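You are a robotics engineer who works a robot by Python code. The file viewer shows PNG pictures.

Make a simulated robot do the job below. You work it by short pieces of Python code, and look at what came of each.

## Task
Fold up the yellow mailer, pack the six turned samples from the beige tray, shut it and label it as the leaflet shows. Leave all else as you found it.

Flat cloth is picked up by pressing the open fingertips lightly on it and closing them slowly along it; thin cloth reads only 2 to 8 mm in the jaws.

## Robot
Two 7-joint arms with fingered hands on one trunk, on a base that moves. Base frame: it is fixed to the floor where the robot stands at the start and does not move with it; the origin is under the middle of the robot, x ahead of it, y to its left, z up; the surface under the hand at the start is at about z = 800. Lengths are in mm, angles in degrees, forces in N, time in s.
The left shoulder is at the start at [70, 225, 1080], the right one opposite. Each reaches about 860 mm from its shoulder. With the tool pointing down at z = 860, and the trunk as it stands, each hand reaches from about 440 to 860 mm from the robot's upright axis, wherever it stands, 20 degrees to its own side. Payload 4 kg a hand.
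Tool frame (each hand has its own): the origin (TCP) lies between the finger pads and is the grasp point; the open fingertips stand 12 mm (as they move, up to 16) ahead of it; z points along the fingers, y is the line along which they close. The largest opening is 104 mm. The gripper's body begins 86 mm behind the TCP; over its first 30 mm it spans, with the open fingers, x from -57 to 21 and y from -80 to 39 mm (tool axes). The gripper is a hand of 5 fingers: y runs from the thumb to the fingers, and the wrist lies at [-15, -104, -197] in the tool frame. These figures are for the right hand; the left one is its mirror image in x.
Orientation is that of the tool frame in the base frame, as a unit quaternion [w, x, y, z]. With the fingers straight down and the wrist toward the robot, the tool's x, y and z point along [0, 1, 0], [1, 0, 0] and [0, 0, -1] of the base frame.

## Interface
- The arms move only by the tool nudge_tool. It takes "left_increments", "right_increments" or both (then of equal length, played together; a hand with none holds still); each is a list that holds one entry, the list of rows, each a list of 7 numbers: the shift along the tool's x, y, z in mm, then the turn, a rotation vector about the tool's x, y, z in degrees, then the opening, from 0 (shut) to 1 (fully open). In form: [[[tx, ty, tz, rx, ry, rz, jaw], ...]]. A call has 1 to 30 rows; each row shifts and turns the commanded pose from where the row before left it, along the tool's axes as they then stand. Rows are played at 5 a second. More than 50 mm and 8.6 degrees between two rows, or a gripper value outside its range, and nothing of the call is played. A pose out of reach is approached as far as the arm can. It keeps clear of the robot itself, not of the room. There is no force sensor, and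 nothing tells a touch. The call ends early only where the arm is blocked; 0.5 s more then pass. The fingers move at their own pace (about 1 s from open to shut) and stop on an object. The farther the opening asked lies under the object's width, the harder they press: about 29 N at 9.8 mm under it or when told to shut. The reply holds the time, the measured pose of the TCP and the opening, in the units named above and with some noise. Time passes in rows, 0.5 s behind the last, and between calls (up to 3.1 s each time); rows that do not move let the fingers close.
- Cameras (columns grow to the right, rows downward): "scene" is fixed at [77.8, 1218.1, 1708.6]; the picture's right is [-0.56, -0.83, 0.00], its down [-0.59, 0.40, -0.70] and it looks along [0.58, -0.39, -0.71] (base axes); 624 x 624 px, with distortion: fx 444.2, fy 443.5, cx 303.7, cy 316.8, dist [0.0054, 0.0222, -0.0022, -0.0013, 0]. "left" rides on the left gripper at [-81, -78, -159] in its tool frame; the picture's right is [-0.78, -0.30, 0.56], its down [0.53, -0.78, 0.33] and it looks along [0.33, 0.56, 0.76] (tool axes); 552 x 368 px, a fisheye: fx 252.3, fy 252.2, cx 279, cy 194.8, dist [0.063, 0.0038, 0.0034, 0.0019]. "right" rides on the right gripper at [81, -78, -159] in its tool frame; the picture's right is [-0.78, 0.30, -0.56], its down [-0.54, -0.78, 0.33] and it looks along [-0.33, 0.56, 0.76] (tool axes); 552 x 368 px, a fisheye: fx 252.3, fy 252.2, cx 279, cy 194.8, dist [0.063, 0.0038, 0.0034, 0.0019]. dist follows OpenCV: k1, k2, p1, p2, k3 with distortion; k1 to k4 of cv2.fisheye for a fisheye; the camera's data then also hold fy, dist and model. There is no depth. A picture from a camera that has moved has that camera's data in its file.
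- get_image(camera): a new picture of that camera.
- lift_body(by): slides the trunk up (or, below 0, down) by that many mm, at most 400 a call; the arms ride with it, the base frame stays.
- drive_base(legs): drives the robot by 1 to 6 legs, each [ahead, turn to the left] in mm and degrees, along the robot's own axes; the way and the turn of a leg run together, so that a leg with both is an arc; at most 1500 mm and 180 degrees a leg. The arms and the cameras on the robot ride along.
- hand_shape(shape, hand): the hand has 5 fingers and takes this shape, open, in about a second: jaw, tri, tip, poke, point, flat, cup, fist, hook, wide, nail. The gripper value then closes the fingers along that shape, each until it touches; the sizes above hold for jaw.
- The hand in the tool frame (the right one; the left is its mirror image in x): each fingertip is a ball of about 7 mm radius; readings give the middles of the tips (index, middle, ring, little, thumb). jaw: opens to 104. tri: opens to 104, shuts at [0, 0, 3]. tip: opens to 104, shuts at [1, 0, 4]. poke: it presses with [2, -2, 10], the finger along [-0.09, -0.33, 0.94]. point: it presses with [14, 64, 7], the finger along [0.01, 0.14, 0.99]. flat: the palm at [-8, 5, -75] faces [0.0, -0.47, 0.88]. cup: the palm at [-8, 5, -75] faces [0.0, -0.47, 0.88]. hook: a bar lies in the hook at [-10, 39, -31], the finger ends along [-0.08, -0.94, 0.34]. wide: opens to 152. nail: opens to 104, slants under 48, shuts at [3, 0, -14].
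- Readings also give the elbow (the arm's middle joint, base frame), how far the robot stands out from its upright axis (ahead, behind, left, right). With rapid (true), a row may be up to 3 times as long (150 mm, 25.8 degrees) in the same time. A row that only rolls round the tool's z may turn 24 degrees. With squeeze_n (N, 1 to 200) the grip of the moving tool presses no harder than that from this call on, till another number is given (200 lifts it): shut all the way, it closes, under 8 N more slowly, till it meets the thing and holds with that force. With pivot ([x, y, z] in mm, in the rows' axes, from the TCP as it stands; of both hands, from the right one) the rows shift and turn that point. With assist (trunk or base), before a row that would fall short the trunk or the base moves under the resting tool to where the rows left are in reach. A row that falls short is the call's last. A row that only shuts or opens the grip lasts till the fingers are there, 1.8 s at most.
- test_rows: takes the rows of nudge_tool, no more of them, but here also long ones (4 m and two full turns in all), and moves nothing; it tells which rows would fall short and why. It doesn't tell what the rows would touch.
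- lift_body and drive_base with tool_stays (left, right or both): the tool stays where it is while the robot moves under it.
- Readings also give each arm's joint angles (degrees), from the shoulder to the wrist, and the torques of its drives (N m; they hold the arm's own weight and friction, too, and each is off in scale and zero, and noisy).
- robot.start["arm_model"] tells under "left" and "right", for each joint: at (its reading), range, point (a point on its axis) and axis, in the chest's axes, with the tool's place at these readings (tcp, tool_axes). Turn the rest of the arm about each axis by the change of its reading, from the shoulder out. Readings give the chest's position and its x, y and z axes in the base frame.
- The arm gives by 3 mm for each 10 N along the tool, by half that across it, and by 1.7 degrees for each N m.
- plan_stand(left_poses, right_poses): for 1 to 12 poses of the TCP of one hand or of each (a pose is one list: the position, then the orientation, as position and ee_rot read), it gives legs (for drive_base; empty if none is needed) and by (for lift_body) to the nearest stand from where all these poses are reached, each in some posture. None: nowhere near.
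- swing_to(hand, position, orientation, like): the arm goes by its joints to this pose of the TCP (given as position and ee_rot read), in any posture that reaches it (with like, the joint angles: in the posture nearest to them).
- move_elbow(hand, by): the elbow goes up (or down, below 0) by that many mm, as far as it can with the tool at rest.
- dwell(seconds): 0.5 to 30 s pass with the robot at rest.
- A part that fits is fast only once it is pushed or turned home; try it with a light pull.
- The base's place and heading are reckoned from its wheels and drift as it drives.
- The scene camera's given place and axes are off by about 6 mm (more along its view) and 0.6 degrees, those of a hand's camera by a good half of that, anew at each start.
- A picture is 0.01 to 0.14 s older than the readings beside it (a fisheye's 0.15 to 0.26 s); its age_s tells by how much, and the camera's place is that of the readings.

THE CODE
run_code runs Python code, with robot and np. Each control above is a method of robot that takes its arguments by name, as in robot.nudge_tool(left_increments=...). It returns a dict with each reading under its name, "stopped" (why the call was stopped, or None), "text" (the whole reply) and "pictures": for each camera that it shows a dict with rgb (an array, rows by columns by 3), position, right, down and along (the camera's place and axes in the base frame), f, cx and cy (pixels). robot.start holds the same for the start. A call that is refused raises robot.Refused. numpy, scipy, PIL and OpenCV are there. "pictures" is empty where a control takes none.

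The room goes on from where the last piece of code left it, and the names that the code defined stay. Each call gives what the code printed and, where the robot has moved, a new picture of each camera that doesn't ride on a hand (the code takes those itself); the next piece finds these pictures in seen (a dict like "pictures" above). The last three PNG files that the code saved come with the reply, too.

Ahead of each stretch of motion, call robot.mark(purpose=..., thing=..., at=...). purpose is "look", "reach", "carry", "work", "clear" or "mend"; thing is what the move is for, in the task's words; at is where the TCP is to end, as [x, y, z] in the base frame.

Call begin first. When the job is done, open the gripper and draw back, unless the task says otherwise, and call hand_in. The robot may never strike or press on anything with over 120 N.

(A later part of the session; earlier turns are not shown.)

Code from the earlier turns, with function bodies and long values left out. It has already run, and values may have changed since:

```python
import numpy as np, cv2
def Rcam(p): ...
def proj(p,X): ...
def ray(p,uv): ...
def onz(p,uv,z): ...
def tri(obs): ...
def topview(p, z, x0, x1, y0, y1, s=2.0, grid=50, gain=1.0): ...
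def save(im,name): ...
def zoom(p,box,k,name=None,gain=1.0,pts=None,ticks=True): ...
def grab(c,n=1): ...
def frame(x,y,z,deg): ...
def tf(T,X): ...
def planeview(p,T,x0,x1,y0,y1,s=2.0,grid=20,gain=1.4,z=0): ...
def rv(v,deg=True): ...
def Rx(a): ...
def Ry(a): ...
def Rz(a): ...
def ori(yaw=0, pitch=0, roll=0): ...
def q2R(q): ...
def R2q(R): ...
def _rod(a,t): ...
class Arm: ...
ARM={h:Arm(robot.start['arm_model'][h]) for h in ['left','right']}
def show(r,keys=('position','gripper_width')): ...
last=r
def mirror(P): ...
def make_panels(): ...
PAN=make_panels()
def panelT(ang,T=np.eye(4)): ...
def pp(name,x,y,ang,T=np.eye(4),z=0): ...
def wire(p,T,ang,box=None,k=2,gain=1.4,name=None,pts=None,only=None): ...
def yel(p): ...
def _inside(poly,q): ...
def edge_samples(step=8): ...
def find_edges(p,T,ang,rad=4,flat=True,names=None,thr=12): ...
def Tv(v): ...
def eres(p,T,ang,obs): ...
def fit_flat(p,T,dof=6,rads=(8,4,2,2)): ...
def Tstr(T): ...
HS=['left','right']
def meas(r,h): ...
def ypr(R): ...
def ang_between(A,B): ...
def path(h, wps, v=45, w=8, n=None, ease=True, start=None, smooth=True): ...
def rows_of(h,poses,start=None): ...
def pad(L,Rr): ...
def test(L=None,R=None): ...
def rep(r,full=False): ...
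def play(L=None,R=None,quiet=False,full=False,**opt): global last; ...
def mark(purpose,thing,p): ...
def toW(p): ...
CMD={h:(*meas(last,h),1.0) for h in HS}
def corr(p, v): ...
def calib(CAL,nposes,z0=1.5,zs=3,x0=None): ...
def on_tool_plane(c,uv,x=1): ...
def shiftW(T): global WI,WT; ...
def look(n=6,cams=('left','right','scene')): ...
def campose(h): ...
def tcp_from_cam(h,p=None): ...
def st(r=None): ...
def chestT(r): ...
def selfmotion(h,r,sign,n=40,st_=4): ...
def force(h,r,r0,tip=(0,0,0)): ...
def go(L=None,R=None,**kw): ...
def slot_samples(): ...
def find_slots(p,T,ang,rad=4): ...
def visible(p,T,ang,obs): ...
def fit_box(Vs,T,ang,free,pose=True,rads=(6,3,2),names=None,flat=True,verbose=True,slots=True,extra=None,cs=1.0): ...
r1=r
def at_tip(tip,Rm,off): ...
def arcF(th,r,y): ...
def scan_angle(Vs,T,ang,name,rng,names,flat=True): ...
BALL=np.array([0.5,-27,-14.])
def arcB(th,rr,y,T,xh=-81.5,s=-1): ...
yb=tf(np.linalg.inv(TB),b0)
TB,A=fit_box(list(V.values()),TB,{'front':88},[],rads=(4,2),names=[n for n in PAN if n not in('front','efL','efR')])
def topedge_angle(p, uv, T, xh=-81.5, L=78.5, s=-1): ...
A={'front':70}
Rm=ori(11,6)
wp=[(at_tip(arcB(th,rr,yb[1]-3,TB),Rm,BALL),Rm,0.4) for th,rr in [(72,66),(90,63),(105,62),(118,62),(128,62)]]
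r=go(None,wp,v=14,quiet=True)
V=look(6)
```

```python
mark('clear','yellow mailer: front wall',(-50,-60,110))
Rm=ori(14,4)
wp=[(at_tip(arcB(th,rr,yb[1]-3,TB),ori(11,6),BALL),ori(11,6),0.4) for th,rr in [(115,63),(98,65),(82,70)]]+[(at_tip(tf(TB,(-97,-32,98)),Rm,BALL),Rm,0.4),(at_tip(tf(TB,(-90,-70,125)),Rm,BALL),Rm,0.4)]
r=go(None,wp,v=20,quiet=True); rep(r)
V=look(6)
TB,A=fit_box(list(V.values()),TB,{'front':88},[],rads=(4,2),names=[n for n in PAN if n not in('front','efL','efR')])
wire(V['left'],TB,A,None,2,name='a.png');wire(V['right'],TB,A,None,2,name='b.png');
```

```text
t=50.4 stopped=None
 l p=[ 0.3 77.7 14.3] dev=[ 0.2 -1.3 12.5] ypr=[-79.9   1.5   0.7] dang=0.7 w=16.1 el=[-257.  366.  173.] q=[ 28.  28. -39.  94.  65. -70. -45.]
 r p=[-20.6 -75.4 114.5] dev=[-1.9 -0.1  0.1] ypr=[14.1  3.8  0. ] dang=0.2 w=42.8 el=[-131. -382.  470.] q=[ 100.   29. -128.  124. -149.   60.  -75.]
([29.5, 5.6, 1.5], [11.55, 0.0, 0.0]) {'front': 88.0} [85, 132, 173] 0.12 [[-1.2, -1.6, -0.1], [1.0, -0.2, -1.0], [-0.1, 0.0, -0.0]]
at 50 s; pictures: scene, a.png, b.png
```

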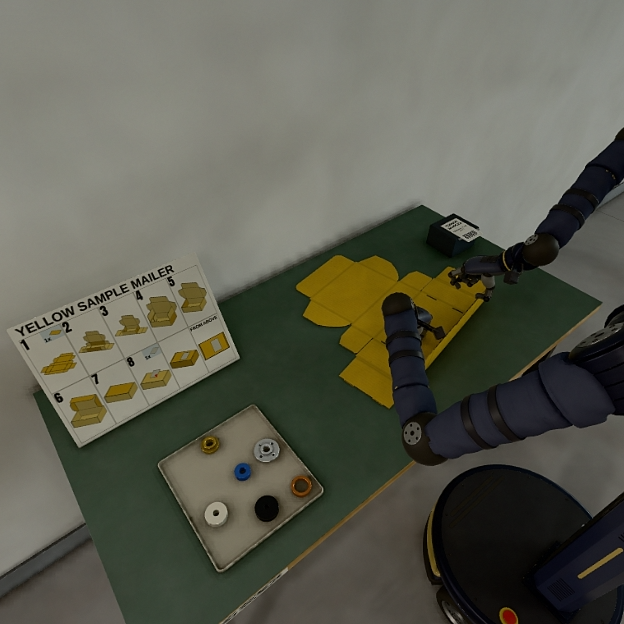

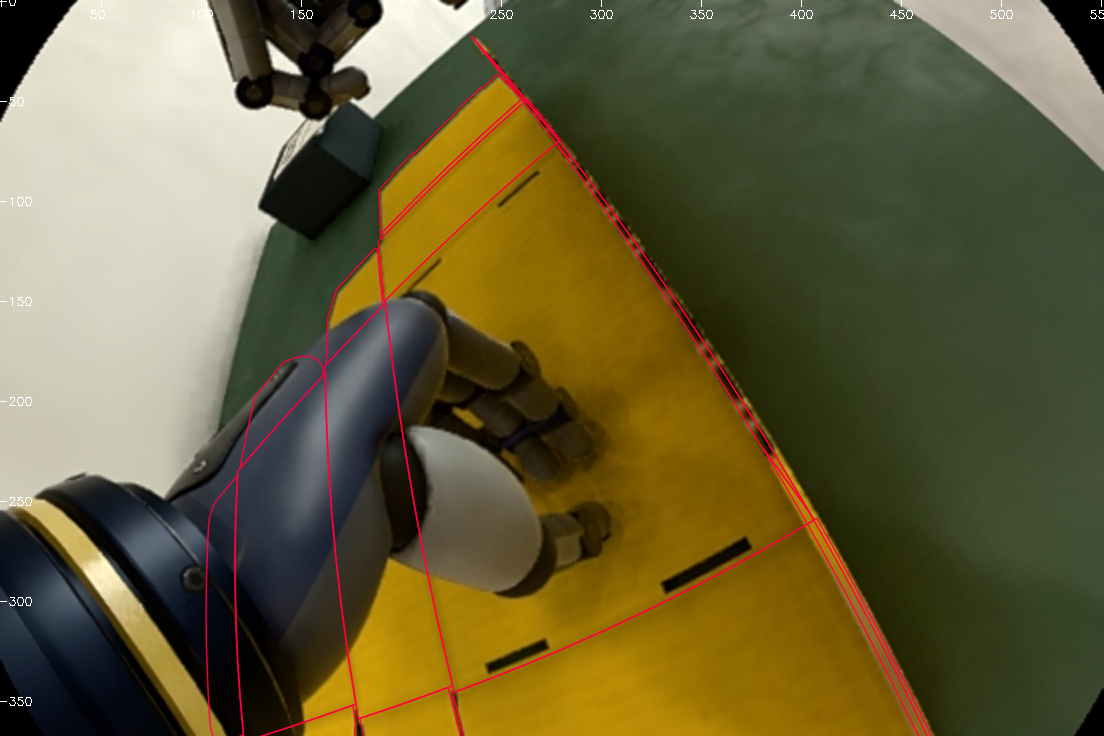

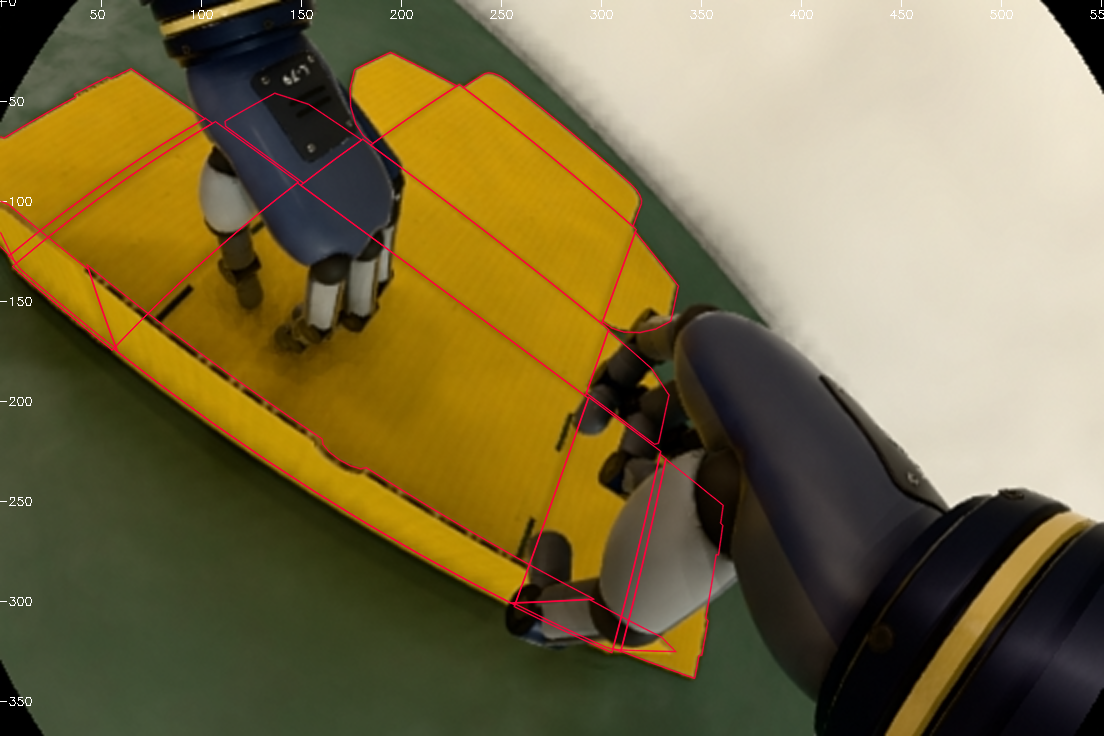

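```python
src7=r'''
def _caps(a,b,ra,rb=None,n=None):
    a=np.array(a,float); b=np.array(b,float); rb=ra if rb is None else rb
    n=n or max(2,int(np.linalg.norm(b-a)/(0.7*min(ra,rb)))+1)
    return [(*(a+(b-a)*t),ra+(rb-ra)*t) for t in np.linspace(0,1,n)]
MCP=np.array([[11,36,-76],[-8,38,-74],[-27,35,-77],[-45,29,-84.]])
def _finger(m,t,L=(41,25,18)):
    # planar three-link finger from knuckle m to tip t, bent toward the palm
    d=t-m; D=np.linalg.norm(d); u=d/D; ex=np.array([1.,0,0]); ex=ex-u*(ex@u); ex/=np.linalg.norm(ex); w=np.cross(ex,u)
    best=None
    for b in np.radians(np.arange(0,115,2.)):
        an=np.array([0,b,1.7*b]); P=np.cumsum(np.c_[np.array(L)*np.cos(an),np.array(L)*np.sin(an)],0)
        e=abs(np.linalg.norm(P[-1])-D)
        if best is None or e<best[0]: best=(e,P)
    P=best[1]; a=np.arctan2(P[-1,1],P[-1,0]); c,s=np.cos(-a),np.sin(-a); P=P@np.array([[c,s],[-s,c]])
    J=[m+u*p[0]+w*p[1] for p in P[:2]]
    return _caps(m,J[0],10,9)+_caps(J[0],J[1],8.5,8)+_caps(J[1],t,7.5,7)
def hand_spheres(h,tips,shape='jaw'):
    tips=np.array(tips,float).copy()
    if h=='left': tips[:,0]*=-1
    S=[];lab=[]
    def add(n,s): S.extend(s); lab.extend([n]*len(s))
    ax=np.array([0,.602,.799]); w=np.array([-15,-104,-197.])
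    add('wrist',[(*w,46)]+_caps(w+ax*30,w+ax*62,36))
    for i,x in enumerate([4,-9,-22,-36]): add('palm',_caps((-15+(x+15)*0.6,-52,-130),(x+(x+15)*0.3,MCP[i][1]-12,MCP[i][2]-8),19,15))
    for i,n in enumerate(['index','middle','ring','little']): add(n,_finger(MCP[i],tips[i]))
    t=tips[4]; b=np.array([-2,-42,-103.])
    if shape=='nail' and t[2]<-8: ip=t+[0,-21,-5]
    else: ip=t+(b+[0,-30,0]-t)/np.linalg.norm(b+[0,-30,0]-t)*22
    m=ip+(b-ip)/np.linalg.norm(b-ip)*30
    add('thenar',_caps(b,m,20,14)); add('thumb',_caps(m,ip,10,9)+_caps(ip,t,7.5,7))
    c=np.array([81,-78,-159.]); al=np.array([-.333,.556,.762])
    add('cam',[(*(c-al*14+np.array([-.776,.297,-.556])*k),18) for k in (-9,9)]+_caps(c-al*16,w+ax*50,8))
    S=np.array(S)
    if h=='left': S[:,0]*=-1
    return S,np.array(lab)
def place(S,p,R): return np.c_[p+S[:,:3]@R.T,S[:,3]]
def _polyd(poly,Q):
    A=np.array(poly,float); B=np.roll(A,-1,0); d=B-A
    t=np.clip(((Q[:,None]-A)*d).sum(2)/np.maximum((d*d).sum(1),1e-9),0,1); D=np.linalg.norm(Q[:,None]-A-t[...,None]*d,axis=2).min(1)
    y=Q[:,1:2]; x=Q[:,:1]; cr=((A[:,1]>y)!=(B[:,1]>y))&(x<d[:,0]*(y-A[:,1])/np.where(d[:,1]==0,1e-9,d[:,1])+A[:,0])
    return np.where(cr.sum(1)%2==1,0,D)
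def clear_box(Sw,lab,T,ang,lim=6,skip=()):
    out={}
    for n,M in panelT(ang,T).items():
        if n in skip: continue
        q=tf(np.linalg.inv(M),Sw[:,:3]); d=np.hypot(_polyd(PAN[n][3],q[:,:2]),np.maximum(abs(q[:,2]+1.2)-1.3,0))-Sw[:,3]
        for l in set(lab[d<lim]): out[l+'-'+n]=round(float(d[lab==l].min()))
    z=Sw[:,2]-Sw[:,3]+1
    for l in set(lab[z<lim]): out[l+'-table']=round(float(z[lab==l].min()))
    return out
def clear_hands(A,la,B,lb):
    d=np.linalg.norm(A[:,None,:3]-B[None,:,:3],axis=2)-A[:,None,3]-B[None,:,3]; i,j=np.unravel_index(d.argmin(),d.shape)
    return round(float(d.min())),str(la[i]),str(lb[j])
def draw_spheres(im,p,Sw,k,box=(0,0)):
    for s in Sw:
        v=s[:3]-p['position']
        if v@p['along']<10: continue
        n=v/np.linalg.norm(v); a=np.cross(n,[0,0,1.]); a/=np.linalg.norm(a); b=np.cross(n,a)
        uv=(proj(p,s[:3]+s[3]*np.array([a*np.cos(t)+b*np.sin(t) for t in np.linspace(0,6.283,20)]))-box[:2]+.5)*k
        cv2.polylines(im,[uv.astype(np.int32)],True,(0,255,255),1,cv2.LINE_AA)
    return im
'''
open('u.py','a').write(src7); exec(src7)
SL,lL=hand_spheres('left',last['left_fingertips']); SR,lR=hand_spheres('right',last['right_fingertips'],'nail')
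SLw=place(SL,*meas(last,'left')); SRw=place(SR,*meas(last,'right'))
save(draw_spheres(zoom(V['right'],(0,0,552,368),3,None,1.6),V['right'],np.vstack([SLw,SRw[np.isin(lR,['index','thumb','thenar','middle'])]]),3,(0,0)),'a.png')
bx=(360,220,600,380)
save(draw_spheres(zoom(V['scene'],bx,6,None,1.8),V['scene'],np.vstack([SLw[lL=='cam'],SRw[np.isin(lR,['cam','wrist'])]]),6,bx),'b.png')
```

```text
at 50 s; pictures: a.png, b.png
```

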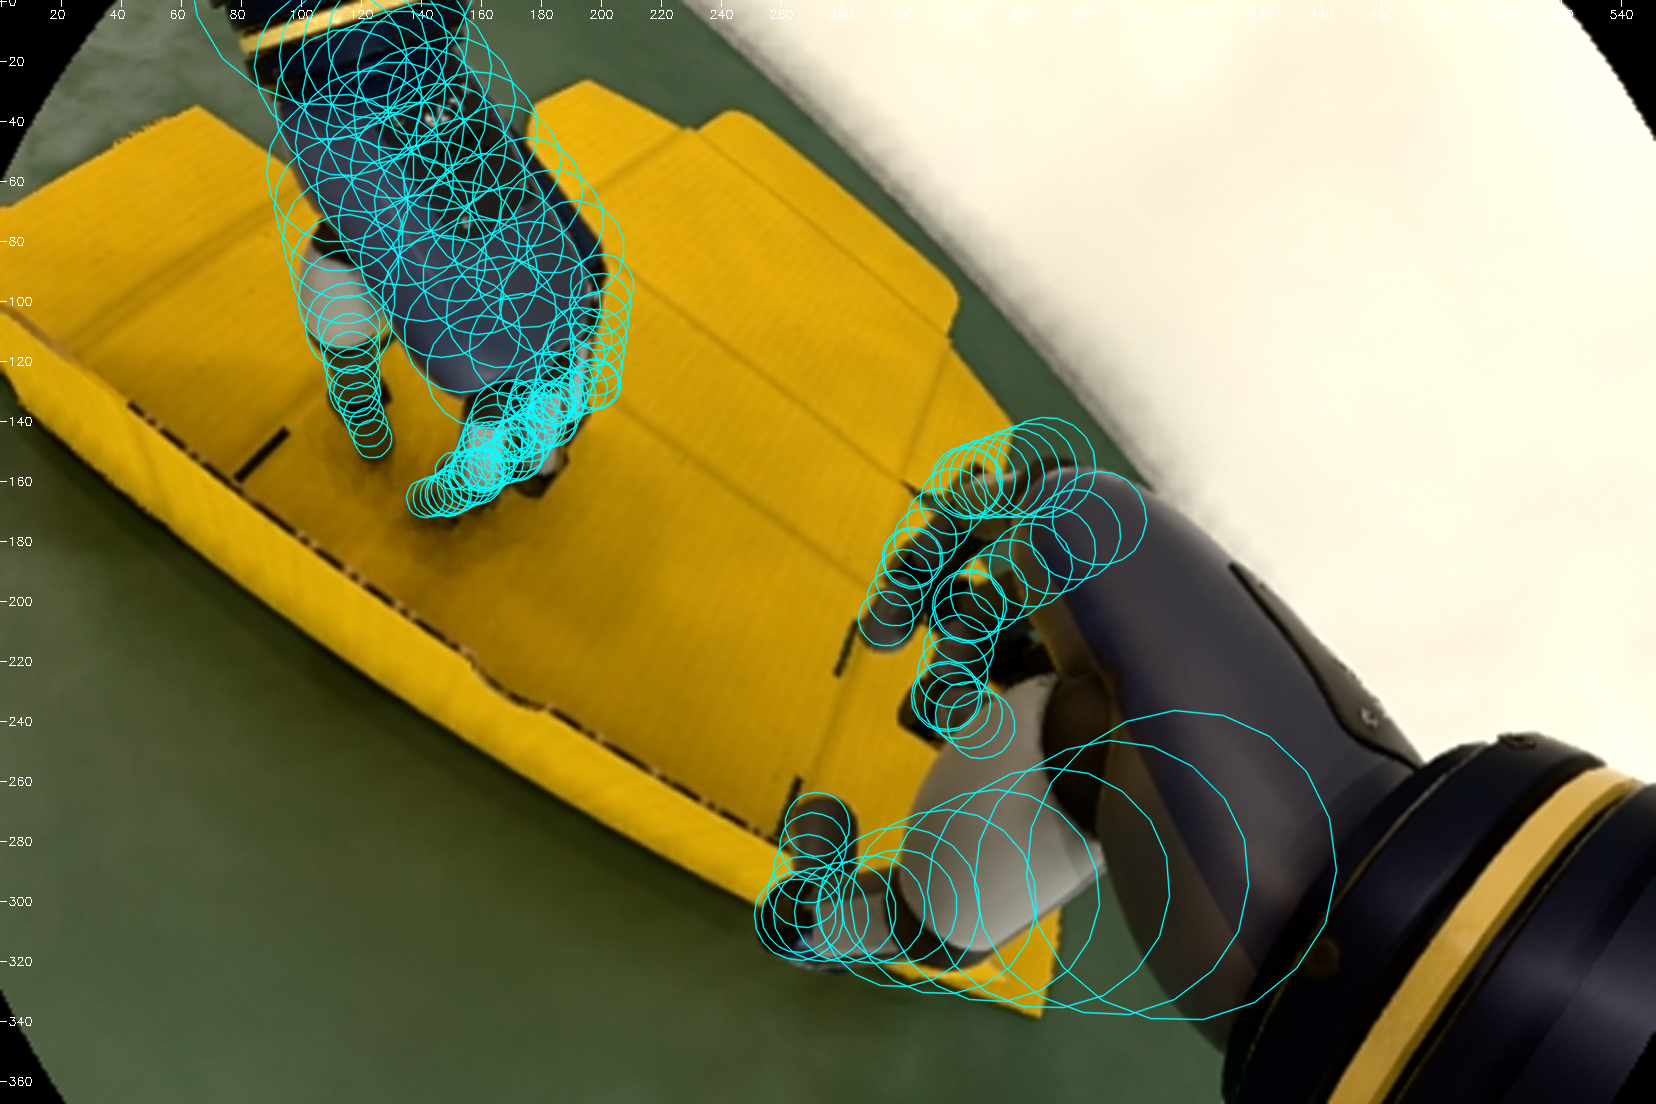

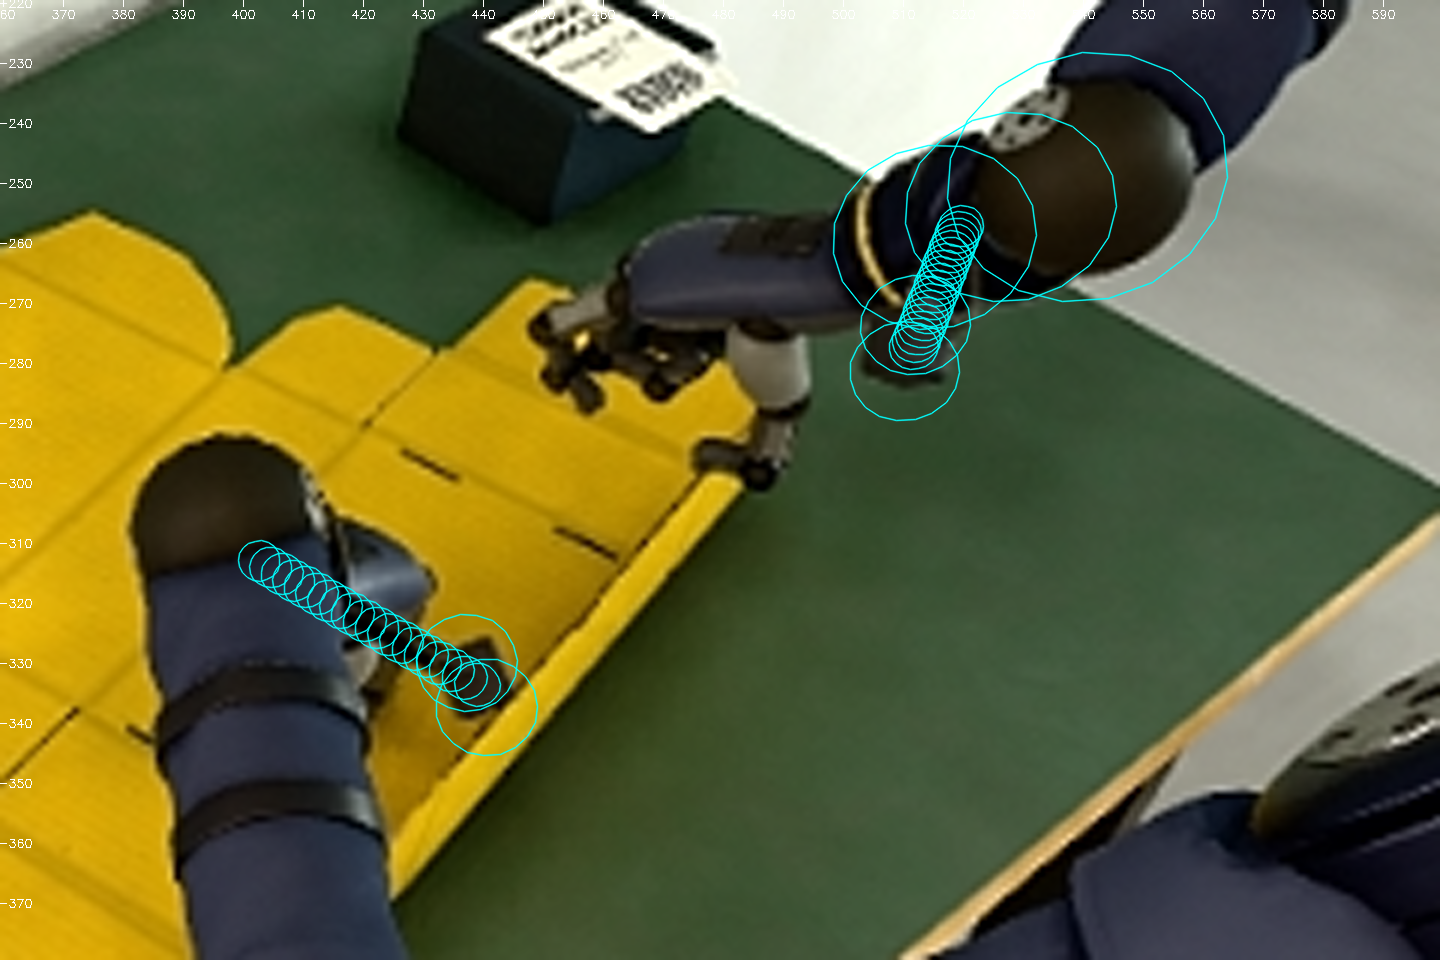

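```python
s=open('u.py').read()
s=s.replace("b=np.array([-2,-42,-103.])","b=np.array([-3,-20,-88.])").replace("_caps(b,m,20,14)","_caps(b,m,17,13)").replace("(*w,46)","(*w,41)").replace("[(*(c-al*14+np.array([-.776,.297,-.556])*k),18) for k in (-9,9)]","[(*(c-al*12),22)]").replace("MCP=np.array([[11,36,-76],[-8,38,-74],[-27,35,-77],[-45,29,-84.]])","MCP=np.array([[10,31,-78],[-8,33,-76],[-26,30,-79],[-43,25,-85.]])")
open('u.py','w').write(s); exec(s[s.index('def _caps'):])
INAIL=np.array([0.5,22.5,-7.5]); IBALL=np.array([0.5,25,-14.])
def track(h,poses,C,q0,verbose=True,it=25):
    q=np.array(q0,float); Ci=np.linalg.inv(C); out=[]
    for p,Rm,j in poses:
        q,e,el=ARM[h].ik(tf(Ci,p),Ci[:3,:3]@Rm,q,it=it); mg=np.min(np.minimum(q-ARM[h].rng[:,0],ARM[h].rng[:,1]-q))
        out.append((q,e,tf(C,el),mg))
        if verbose: print(np.round(p),np.round(q),'err %.0f'%e,'el',np.round(tf(C,el)),'m %.0f'%mg)
    return out
def Rb(T,yaw=0,pitch=0,roll=0): return T[:3,:3]@ori(yaw,pitch,roll)
def lidpose(T,th,rr,yaw,pitch,y=-142):
    Rm=Rb(T,yaw,pitch); return (at_tip(arcB(th,rr,y,T,81.5,1),Rm,INAIL),Rm,0.4)
T1=frame(-45,-20,1.5,11.5)
LP=[(0,221,-15,-5),(20,219,-10,-8),(45,219,0,-12),(70,219,15,-15),(90,219,25,-15),(110,212,35,-12),(131,205,40,-5)]
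poses=[lidpose(T1,*a) for a in LP]
for dz in (-60,-100):
    C=chestT(last); C[2,3]+=dz; print(dz)
    track('right',path('right',[poses[0]],n=5)+poses[1:],C,last['right_joint angles'])
SR,lR=hand_spheres('right',last['right_fingertips'],'nail')
for a,ps in zip(LP,poses): print(a[0],clear_box(place(SR,*ps[:2]),lR,T1,{'front':88,'back':a[0]},lim=10))
```

```text
-60
[ -3. -77. 108.] [  94.   37. -109.  124. -139.   68.  -92.] err 0 el [-151. -414.  382.] m 20
[ 30. -79.  93.] [  88.   36. -104.  116. -138.   67.  -98.] err 0 el [-148. -410.  357.] m 26
[ 75. -83.  74.] [  86.   33. -103.  105. -135.   63. -102.] err 0 el [-139. -394.  346.] m 29
[119. -87.  55.] [  85.   28. -104.   93. -132.   59. -106.] err 0 el [-128. -372.  339.] m 32
[163. -90.  36.] [  84.   23. -104.   78. -126.   55. -111.] err 0 el [-116. -343.  331.] m 38
[208. -94.  17.] [  82.   16. -105.   61. -120.   51. -119.] err 0 el [-106. -304.  318.] m 39
[241. -97.   3.] [  79.    8. -103.   43. -113.   48. -129.] err 0 el [-102. -260.  302.] m 31
[257. -98.  -4.] [  77.    3. -101.   31. -109.   47. -137.] err 0 el [-103. -228.  291.] m 26
[ 242. -103.   72.] [  85.   10.  -99.   45. -105.   56. -140.] err 0 el [ -98. -274.  338.] m 32
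[ 192. -117.  154.] [  93.   21.  -96.   64.  -98.   65. -147.] err 0 el [-111. -333.  385.] m 25
[ 116. -139.  206.] [  98.   33.  -93.   83.  -92.   72. -156.] err 0 el [-141. -395.  409.] m 16
[  44. -157.  219.] [  99.   43.  -90.  100.  -90.   74. -160.] err 0 el [-176. -444.  409.] m 12
[ -24. -175.  198.] [  95.   55.  -88.  116.  -91.   70. -165.] err 0 el [-223. -490.  387.] m 7
[ -83. -188.  151.] [  86.   68.  -89.  131.  -99.   58. -168.] err 0 el [-288. -529.  361.] m 4
-100
[ -3. -77. 108.] [ 100.   37. -108.  125. -132.   68.  -94.] err 0 el [-155. -416.  373.] m 19
[ 30. -79.  93.] [  94.   36. -103.  118. -132.   68.  -99.] err 0 el [-150. -412.  346.] m 26
[ 75. -83.  74.] [  91.   33. -102.  107. -130.   65. -103.] err 0 el [-140. -397.  332.] m 34
[119. -87.  55.] [  89.   29. -103.   95. -127.   61. -107.] err 0 el [-129. -377.  323.] m 37
[163. -90.  36.] [  88.   24. -103.   81. -123.   58. -112.] err 0 el [-117. -349.  314.] m 41
[208. -94.  17.] [  85.   17. -104.   64. -117.   54. -120.] err 0 el [-105. -312.  300.] m 40
[241. -97.   3.] [  83.   10. -102.   48. -112.   52. -129.] err 0 el [ -99. -273.  285.] m 33
[257. -98.  -4.] [  81.    6. -101.   38. -109.   51. -135.] err 0 el [ -98. -247.  276.] m 29
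[ 242. -103.   72.] [  89.   12.  -98.   48. -103.   59. -140.] err 0 el [ -97. -280.  319.] m 32
[ 192. -117.  154.] [  96.   21.  -95.   63.  -96.   69. -148.] err 0 el [-112. -332.  364.] m 24
[ 116. -139.  206.] [ 101.   32.  -91.   81.  -89.   76. -158.] err 0 el [-142. -391.  387.] m 14
[  44. -157.  219.] [ 102.   42.  -88.   98.  -87.   78. -161.] err 0 el [-176. -440.  385.] m 11
[ -24. -175.  198.] [  97.   54.  -84.  115.  -87.   75. -165.] err 0 el [-220. -487.  359.] m 7
[ -83. -188.  151.] [  88.   68.  -82.  131.  -93.   64. -168.] err 0 el [-287. -529.  328.] m 4
0 {'thumb-lid': 8, 'thumb-wingR': 5, 'index-wingR': 1, 'thumb-table': 8, 'index-table': 2}
20 {'index-wingR': -1}
45 {'index-wingR': -1}
70 {'palm-tuck': 6, 'index-tuck': 3, 'index-wingR': -3}
90 {'palm-tuck': 2, 'index-tuck': 10, 'index-wingR': -3}
110 {'index-wingR': -3}
131 {'middle-wingR': 8, 'index-wingR': -2}
at 50 s; pictures: none, as the robot has not moved
```

```python
mark('work','yellow mailer: slide nearer',(-74,54,15))
pl=path('left',[((-2,78,7),None,None),((-74,54,7),None,None)],v=10)
hov=lidpose(T1,0,235,-12,-5); ph=hov[0]+[0,0,118]
pr=path('right',[((40,-100,135),None,None),(ph,hov[1],0.4)],n=len(pl)); print(len(pl),len(pr))
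test(pl,pr)
r=play(pl,pr); st()
V=look(6)
TB,A=fit_box(list(V.values()),T1,{'front':88},[],rads=(10,6,3,2),names=[n for n in PAN if n not in('front','efL','efR')])
wire(V['left'],TB,A,None,2,name='a.png');wire(V['right'],TB,A,None,2,name='b.png');
```

```text
11 11
every row is in reach
left fingertips at the last pose, as now bent (base frame): [[496.0, 494.0, 805.0], [512.0, 498.0, 805.0], [528.0, 501.0, 809.0], [544.0, 504.0, 821.0], [494.0, 525.0, 805.0]]
right fingertips at the last pose, as now bent (base frame): [[882.0, 389.0, 924.0], [854.0, 377.0, 960.0], [853.0, 360.0, 968.0], [853.0, 349.0, 975.0], [826.0, 386.0, 930.0]]
t=53.7 stopped=None
 l p=[-71.   53.3  16.8] dev=[ 3.  -0.7  9.8] ypr=[-80.    1.5   0.4] dang=0.4 w=16.8 el=[-298.  379.  161.] q=[ 20.  31. -41. 109.  58. -69. -35.]
 r p=[271.2 -96.7 112. ] dev=[ 0.8 -0.4 -2. ] ypr=[-0.  -5.   0.2] dang=0.5 w=42.8 el=[ -89. -233.  397.] q=[  86.    3. -114.   33.  -90.   46. -143.]
  l cmd [-74.  54.   7.] cam dev [1.2 0.  7.4] rot [ 0.09 -0.55  0.16] meas dev [ 3.  -0.7  9.8] w 16.8 idx [-5.8, 14.5, 3.7] th [-0.2, -15.1, 2.9] tq [4.45, 3.65, 0.31, 2.78, 0.36, -0.75, 0.17]
  r cmd [270.4 -96.3 114. ] cam dev [-1.1 -0.7 -0.9] rot [ 0.1  -0.02  0.32] meas dev [ 0.8 -0.4 -2. ] w 42.8 idx [1.3, 28.0, -14.1] th [2.1, -28.8, -15.4] tq [14.36, 2.18, 3.85, -2.03, -0.31, -0.48, 0.07]
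([-25.5, -13.9, 1.5], [14.82, 0.0, 0.0]) {'front': 88.0} [68, 67, 185] 0.17 [[-0.8, -0.5, -0.4], [-0.6, 0.7, 1.4], [-0.0, 0.0, 0.0]]
at 54 s; pictures: scene, a.png, b.png
```

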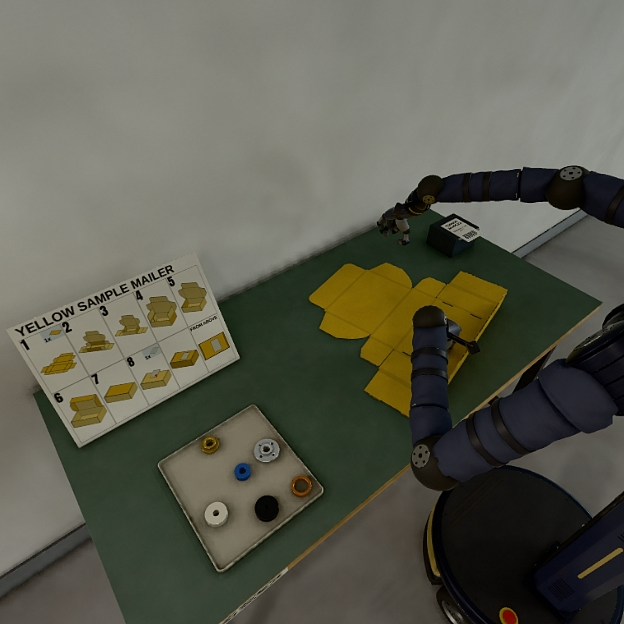

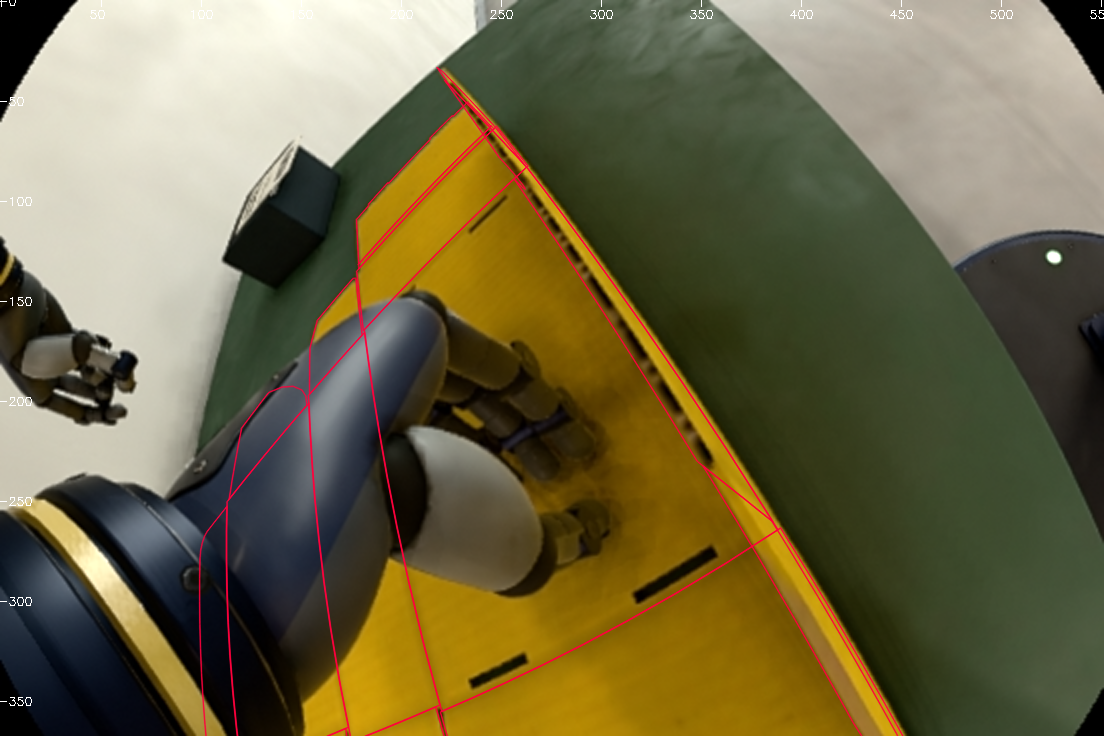

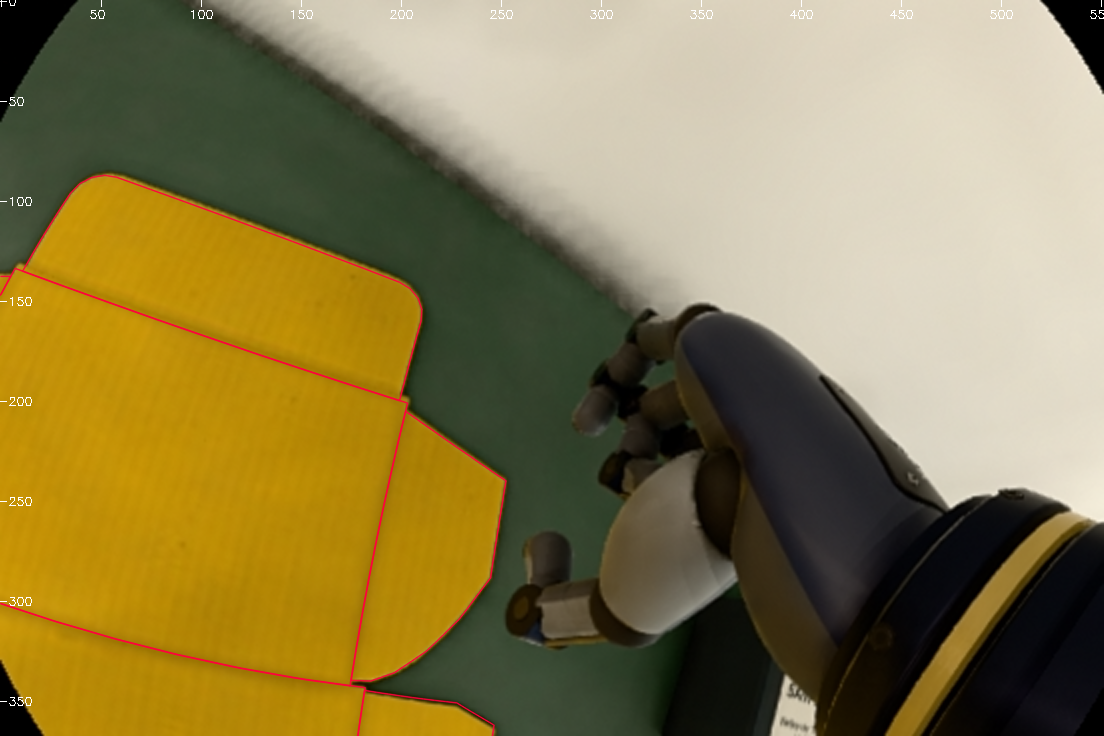

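```python
mark('work','yellow mailer: slide nearer',(-104,46,15))
pl=path('left',[((-104,46,7),ori(-83,1.5),None)],v=8)
pl+=path('left',[((-104,46,25),None,None),((-100,90,110),ori(-75,18),1.0)],v=35,start=pl[-1])
r=play(pl,None)
mark('reach','yellow mailer: floor panel',(-100,120,-30))
r=robot.hand_shape(shape='flat',hand='left'); last=r; print(r['left_fingertips'],r['left_gripper_width'])
V=look(6)
TB,A=fit_box(list(V.values()),frame(-48,-20,1.5,15),{'front':88},[],rads=(10,6,3,2),names=[n for n in PAN if n not in('front','efL','efR')])
wire(V['left'],TB,A,None,2,name='a.png');wire(V['right'],TB,A,None,2,name='b.png');
```

```text
t=56.6 stopped=None
 l p=[-101.5   91.2  110.7] dev=[-1.5  1.2  0.7] ypr=[-74.9  18.1  -0. ] dang=0.1 w=95.4 el=[-357.  448.  191.] q=[  8.  44. -24. 126.  76. -59. -36.]
 r p=[271.3 -96.6 112. ] dev=[ 0.9 -0.3 -2. ] ypr=[-0.  -5.2  0.2] dang=0.5 w=42.8 el=[ -90. -234.  399.] q=[  86.    3. -114.   33.  -90.   46. -143.]
[[-11.0, 90.4, -17.9], [10.1, 101.5, -15.0], [31.9, 93.3, -19.5], [53.0, 71.2, -30.2], [-47.0, 50.9, -44.2]] 0.2
([-39.3, -16.1, 1.5], [15.92, 0.0, 0.0]) {'front': 88.0} [58, 63, 171] 0.18 [[-0.4, 0.2, 1.0], [-0.9, 0.9, 1.5], [-0.0, 0.0, -0.0]]
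at 58 s; pictures: scene, a.png, b.png
```

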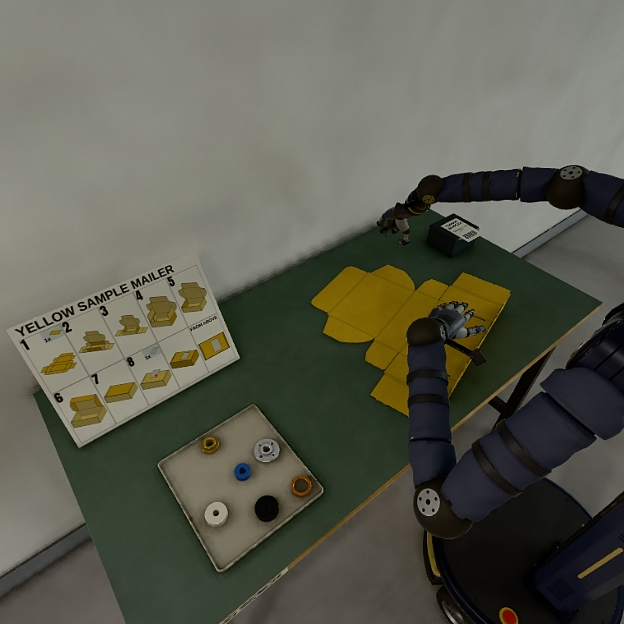

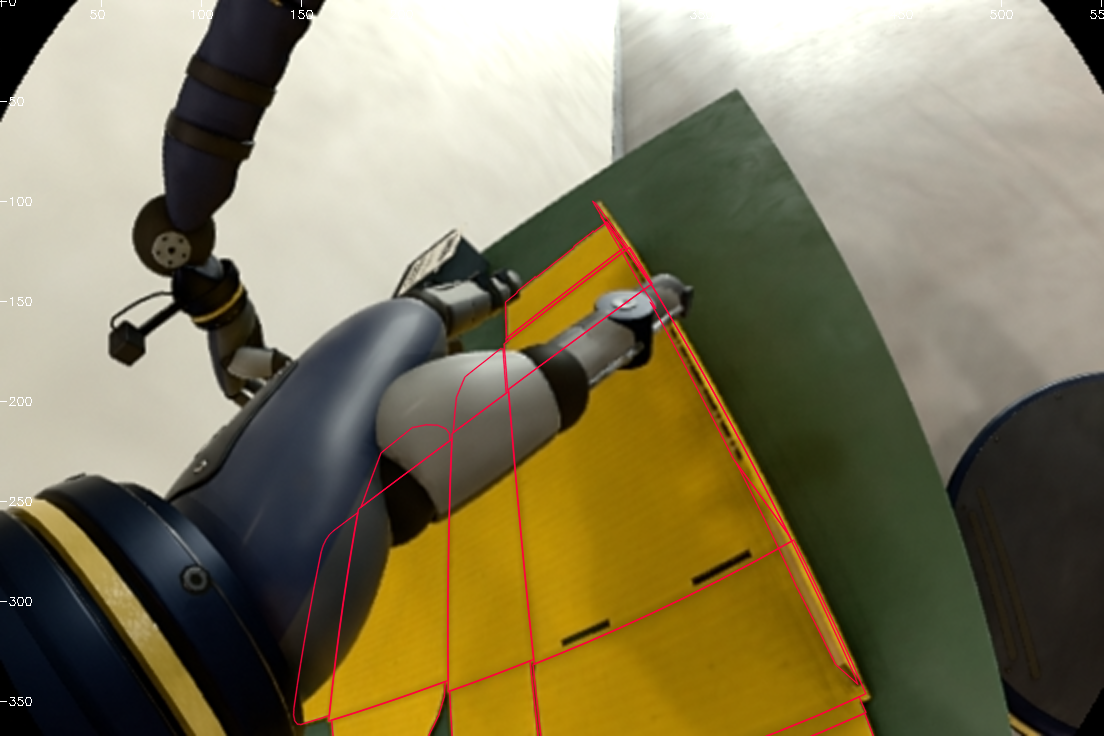

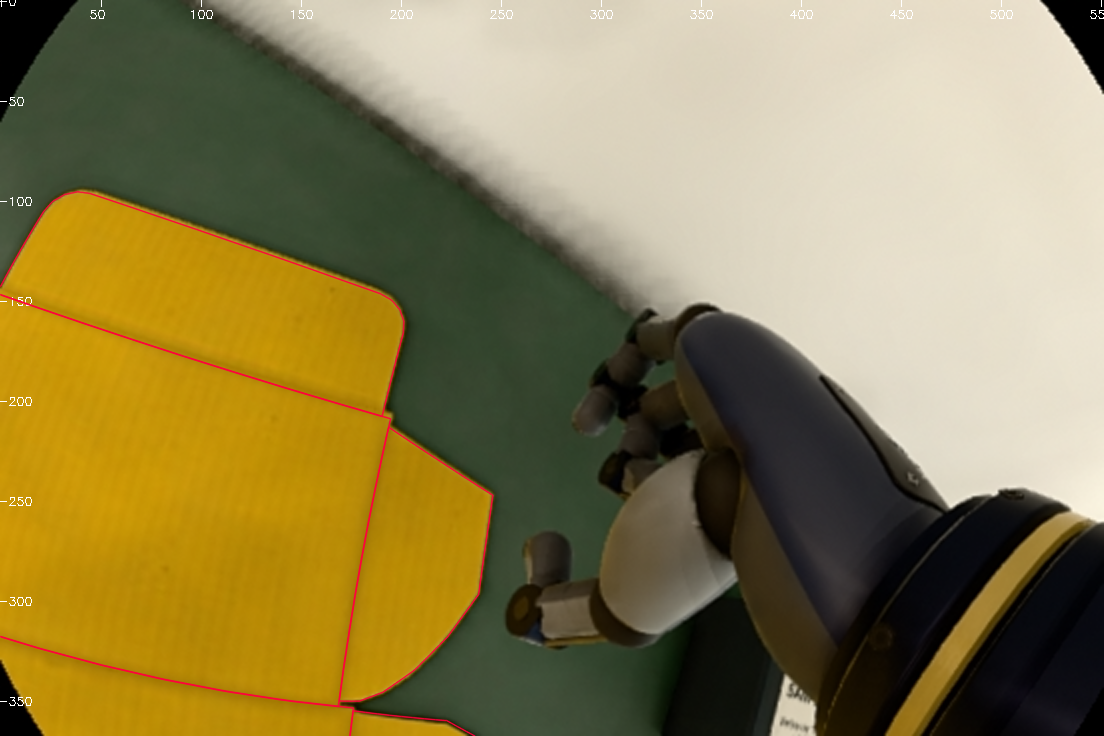

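```python
SL,lL=hand_spheres('left',last['left_fingertips'],'flat')
def boxpose(T,p,yaw,pitch=0,roll=0,j=None,off=(0,0,0)):
    Rm=Rb(T,yaw,pitch,roll); return (at_tip(tf(T,p),Rm,off),Rm,j)
MID=np.array([10.1,101.5,-15])
for X0,yaw in [(-8,-90),(-4,-85),(0,-80)]:
    ps=boxpose(TB,(X0,45,8),yaw,23,0,1.0,MID); print(X0,yaw,np.round(ps[0]))
    for b in (120,132): print('  ',b,clear_box(place(SL,*ps[:2]),lL,TB,{'front':88,'back':b},lim=10,skip=('base',)))
LP=[(0,212,-17,-5),(20,210,-12,-8),(45,210,-3,-12),(70,210,8,-15),(90,210,15,-15),(110,204,22,-12),(131,198,28,-8)]
poses=[lidpose(TB,*a,y=-166) for a in LP]
C=chestT(last); C[2,3]-=100
track('right',poses,C,last['right_joint angles']); track('left',[boxpose(TB,(-4,45,8),-85,23,0,1.0,MID)],C,last['left_joint angles'],it=40)
for a,ps in zip(LP,poses): print(a[0],clear_box(place(SR,*ps[:2]),lR,TB,{'front':88,'back':a[0]},lim=10))
```

```text
-8 -90 [-93. 106. -44.]
   120 {'thumb-front': 10, 'thumb-sideL': 7, 'thenar-sideL': 7, 'thumb-table': 9, 'thenar-table': 10, 'middle-table': 4, 'index-table': 2, 'little-table': 6, 'ring-table': 4}
   132 {'thumb-front': 10, 'little-back': 0, 'little-lid': 4, 'little-ebL': 2, 'palm-ebL': -3, 'thumb-sideL': 7, 'thenar-sideL': 7, 'little-wingL': 6, 'palm-wingL': 10, 'thumb-table': 9, 'thenar-table': 10, 'middle-table': 4, 'index-table': 2, 'little-table': 6, 'ring-table': 4}
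-4 -85 [-96. 104. -44.]
   120 {'thumb-front': 9, 'thumb-sideL': 8, 'thenar-sideL': 7, 'thumb-table': 9, 'thenar-table': 10, 'middle-table': 4, 'index-table': 2, 'little-table': 6, 'ring-table': 4}
   132 {'thumb-front': 9, 'little-back': 1, 'little-lid': 4, 'little-ebL': 4, 'palm-ebL': 2, 'thumb-sideL': 8, 'thenar-sideL': 7, 'little-wingL': 6, 'thumb-table': 9, 'thenar-table': 10, 'middle-table': 4, 'index-table': 2, 'little-table': 6, 'ring-table': 4}
0 -80 [-99. 102. -44.]
   120 {'thumb-front': 9, 'thumb-sideL': 8, 'thenar-sideL': 7, 'thumb-table': 9, 'thenar-table': 10, 'middle-table': 4, 'index-table': 2, 'little-table': 6, 'ring-table': 4}
   132 {'thumb-front': 9, 'little-back': 2, 'little-lid': 4, 'little-ebL': 6, 'palm-ebL': 7, 'thumb-sideL': 8, 'thenar-sideL': 7, 'little-wingL': 7, 'thumb-table': 9, 'thenar-table': 10, 'middle-table': 4, 'index-table': 2, 'little-table': 6, 'ring-table': 4}
[265. -95.  -4.] [  82.    4. -103.   34. -104.   49. -140.] err 0 el [ -94. -238.  277.] m 27
[ 251. -101.   69.] [  88.   10.  -98.   44. -101.   58. -145.] err 0 el [ -93. -272.  316.] m 27
[ 205. -118.  147.] [  96.   20.  -95.   60.  -95.   68. -152.] err 0 el [-106. -326.  359.] m 20
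[ 132. -144.  197.] [ 101.   31.  -92.   78.  -90.   75. -157.] err 0 el [-135. -387.  383.] m 15
[  65. -166.  210.] [ 102.   42.  -90.   95.  -89.   77. -157.] err 0 el [-170. -438.  384.] m 15
[  -1. -187.  191.] [  99.   54.  -87.  113.  -90.   74. -159.] err 0 el [-218. -488.  363.] m 13
[ -57. -206.  147.] [  91.   66.  -86.  127.  -95.   66. -163.] err 0 el [-275. -525.  335.] m 9
[-96. 104. -44.] [ -2.  45. -24. 119.  79. -45. -47.] err 0 el [-398.  450.   91.] m 25
0 {'thumb-wingR': 5, 'index-wingR': 1, 'thumb-table': 8, 'index-table': 2}
20 {'index-wingR': -1}
45 {'index-wingR': -2}
70 {'index-wingR': -3}
90 {'index-wingR': -3}
110 {'index-wingR': -2}
131 {'middle-wingR': 9, 'index-wingR': -2}
at 58 s; pictures: none, as the robot has not moved
```

```python
PLh=boxpose(TB,(-3,45,8),-80,23,0,1.0,MID)
edge=np.array([294.6,-166]); nrm=np.array([np.cos(np.radians(19)),-np.sin(np.radians(19))])
PRh=boxpose(TB,(*(edge+9*nrm),-1.5),-17,-5,0,0.4,INAIL)
print(PLh[0],PRh[0])
mark('reach','yellow mailer: floor panel and lid corner',PRh[0])
go([(PLh[0]+[0,0,112],PLh[1],1.0)],[(PRh[0]+[0,0,112],PRh[1],0.4)],v=25)
z0=last['chest position'][2]
r=robot.lift_body(by=-100); last=r; print(r['chest position'][2]-z0,r['stopped'])
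for h in HS: CMD[h]=(CMD[h][0]+[0,0,-100],CMD[h][1],CMD[h][2])
rep(r); st()
V=look(6)
TB,A=fit_box(list(V.values()),TB,{'front':88},[],rads=(4,2),names=[n for n in PAN if n not in('front','efL','efR')])
wire(V['left'],TB,A,None,2,name='a.png');wire(V['right'],TB,A,None,2,name='b.png');
```

```text
[-101.88982164  100.70462578  -43.96678234] [275.43771994 -95.48739667  -5.51045602]
t=58.5 stopped=None
 l p=[-103.1  100.8   68.8] dev=[-1.2  0.1  0.8] ypr=[-63.9  22.9  -0.2] dang=0.3 w=0.2 el=[-416.  444.  185.] q=[ -6.  44. -20. 125.  70. -45. -37.]
 r p=[275.3 -95.5 106.6] dev=[-0.2 -0.1  0.1] ypr=[-1.  -5.   0.1] dang=0.2 w=42.8 el=[ -92. -217.  390.] q=[  84.    0. -114.   28.  -90.   46. -145.]
-100.90000000000009 None
t=60.4 stopped=None
 l p=[-102.   100.7  -30.7] dev=[-0.1 -0.   1.3] ypr=[-64.1  22.7  -0.1] dang=0.4 w=0.2 el=[-417.  441.   83.] q=[ -6.  43. -20. 125.  70. -46. -38.]
 r p=[275.7 -93.6   7. ] dev=[0.3 1.9 0.5] ypr=[-1.  -5.   0.1] dang=0.2 w=42.8 el=[ -95. -215.  292.] q=[  84.    0. -114.   27.  -89.   46. -145.]
  l cmd [-101.9  100.7  -32. ] cam dev [-1.6 -0.1  0.3] rot [0.14 0.19 0.05] meas dev [-0.1 -0.   1.3] w 0.2 idx [-11.2, 94.2, -21.1] th [-40.6, 56.8, -47.0] tq [5.83, 6.02, 3.76, 6.06, 0.51, 1.02, 0.06]
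  r cmd [275.4 -95.5   6.5] cam dev [0.7 0.1 0.2] rot [ 0.18 -0.04  0.11] meas dev [0.3 1.9 0.5] w 42.8 idx [1.3, 28.0, -14.1] th [2.1, -28.8, -15.4] tq [13.75, 1.09, 3.31, -2.52, -0.24, -0.6, 0.03]
([-39.1, -16.4, 1.5], [15.94, 0.0, 0.0]) {'front': 88.0} [6, 47, 181] 0.17 [[-0.5, 0.1, 0.1], [-0.8, 1.3, 1.1], [-0.0, 0.0, 0.0]]
at 60 s; pictures: scene, a.png, b.png
```

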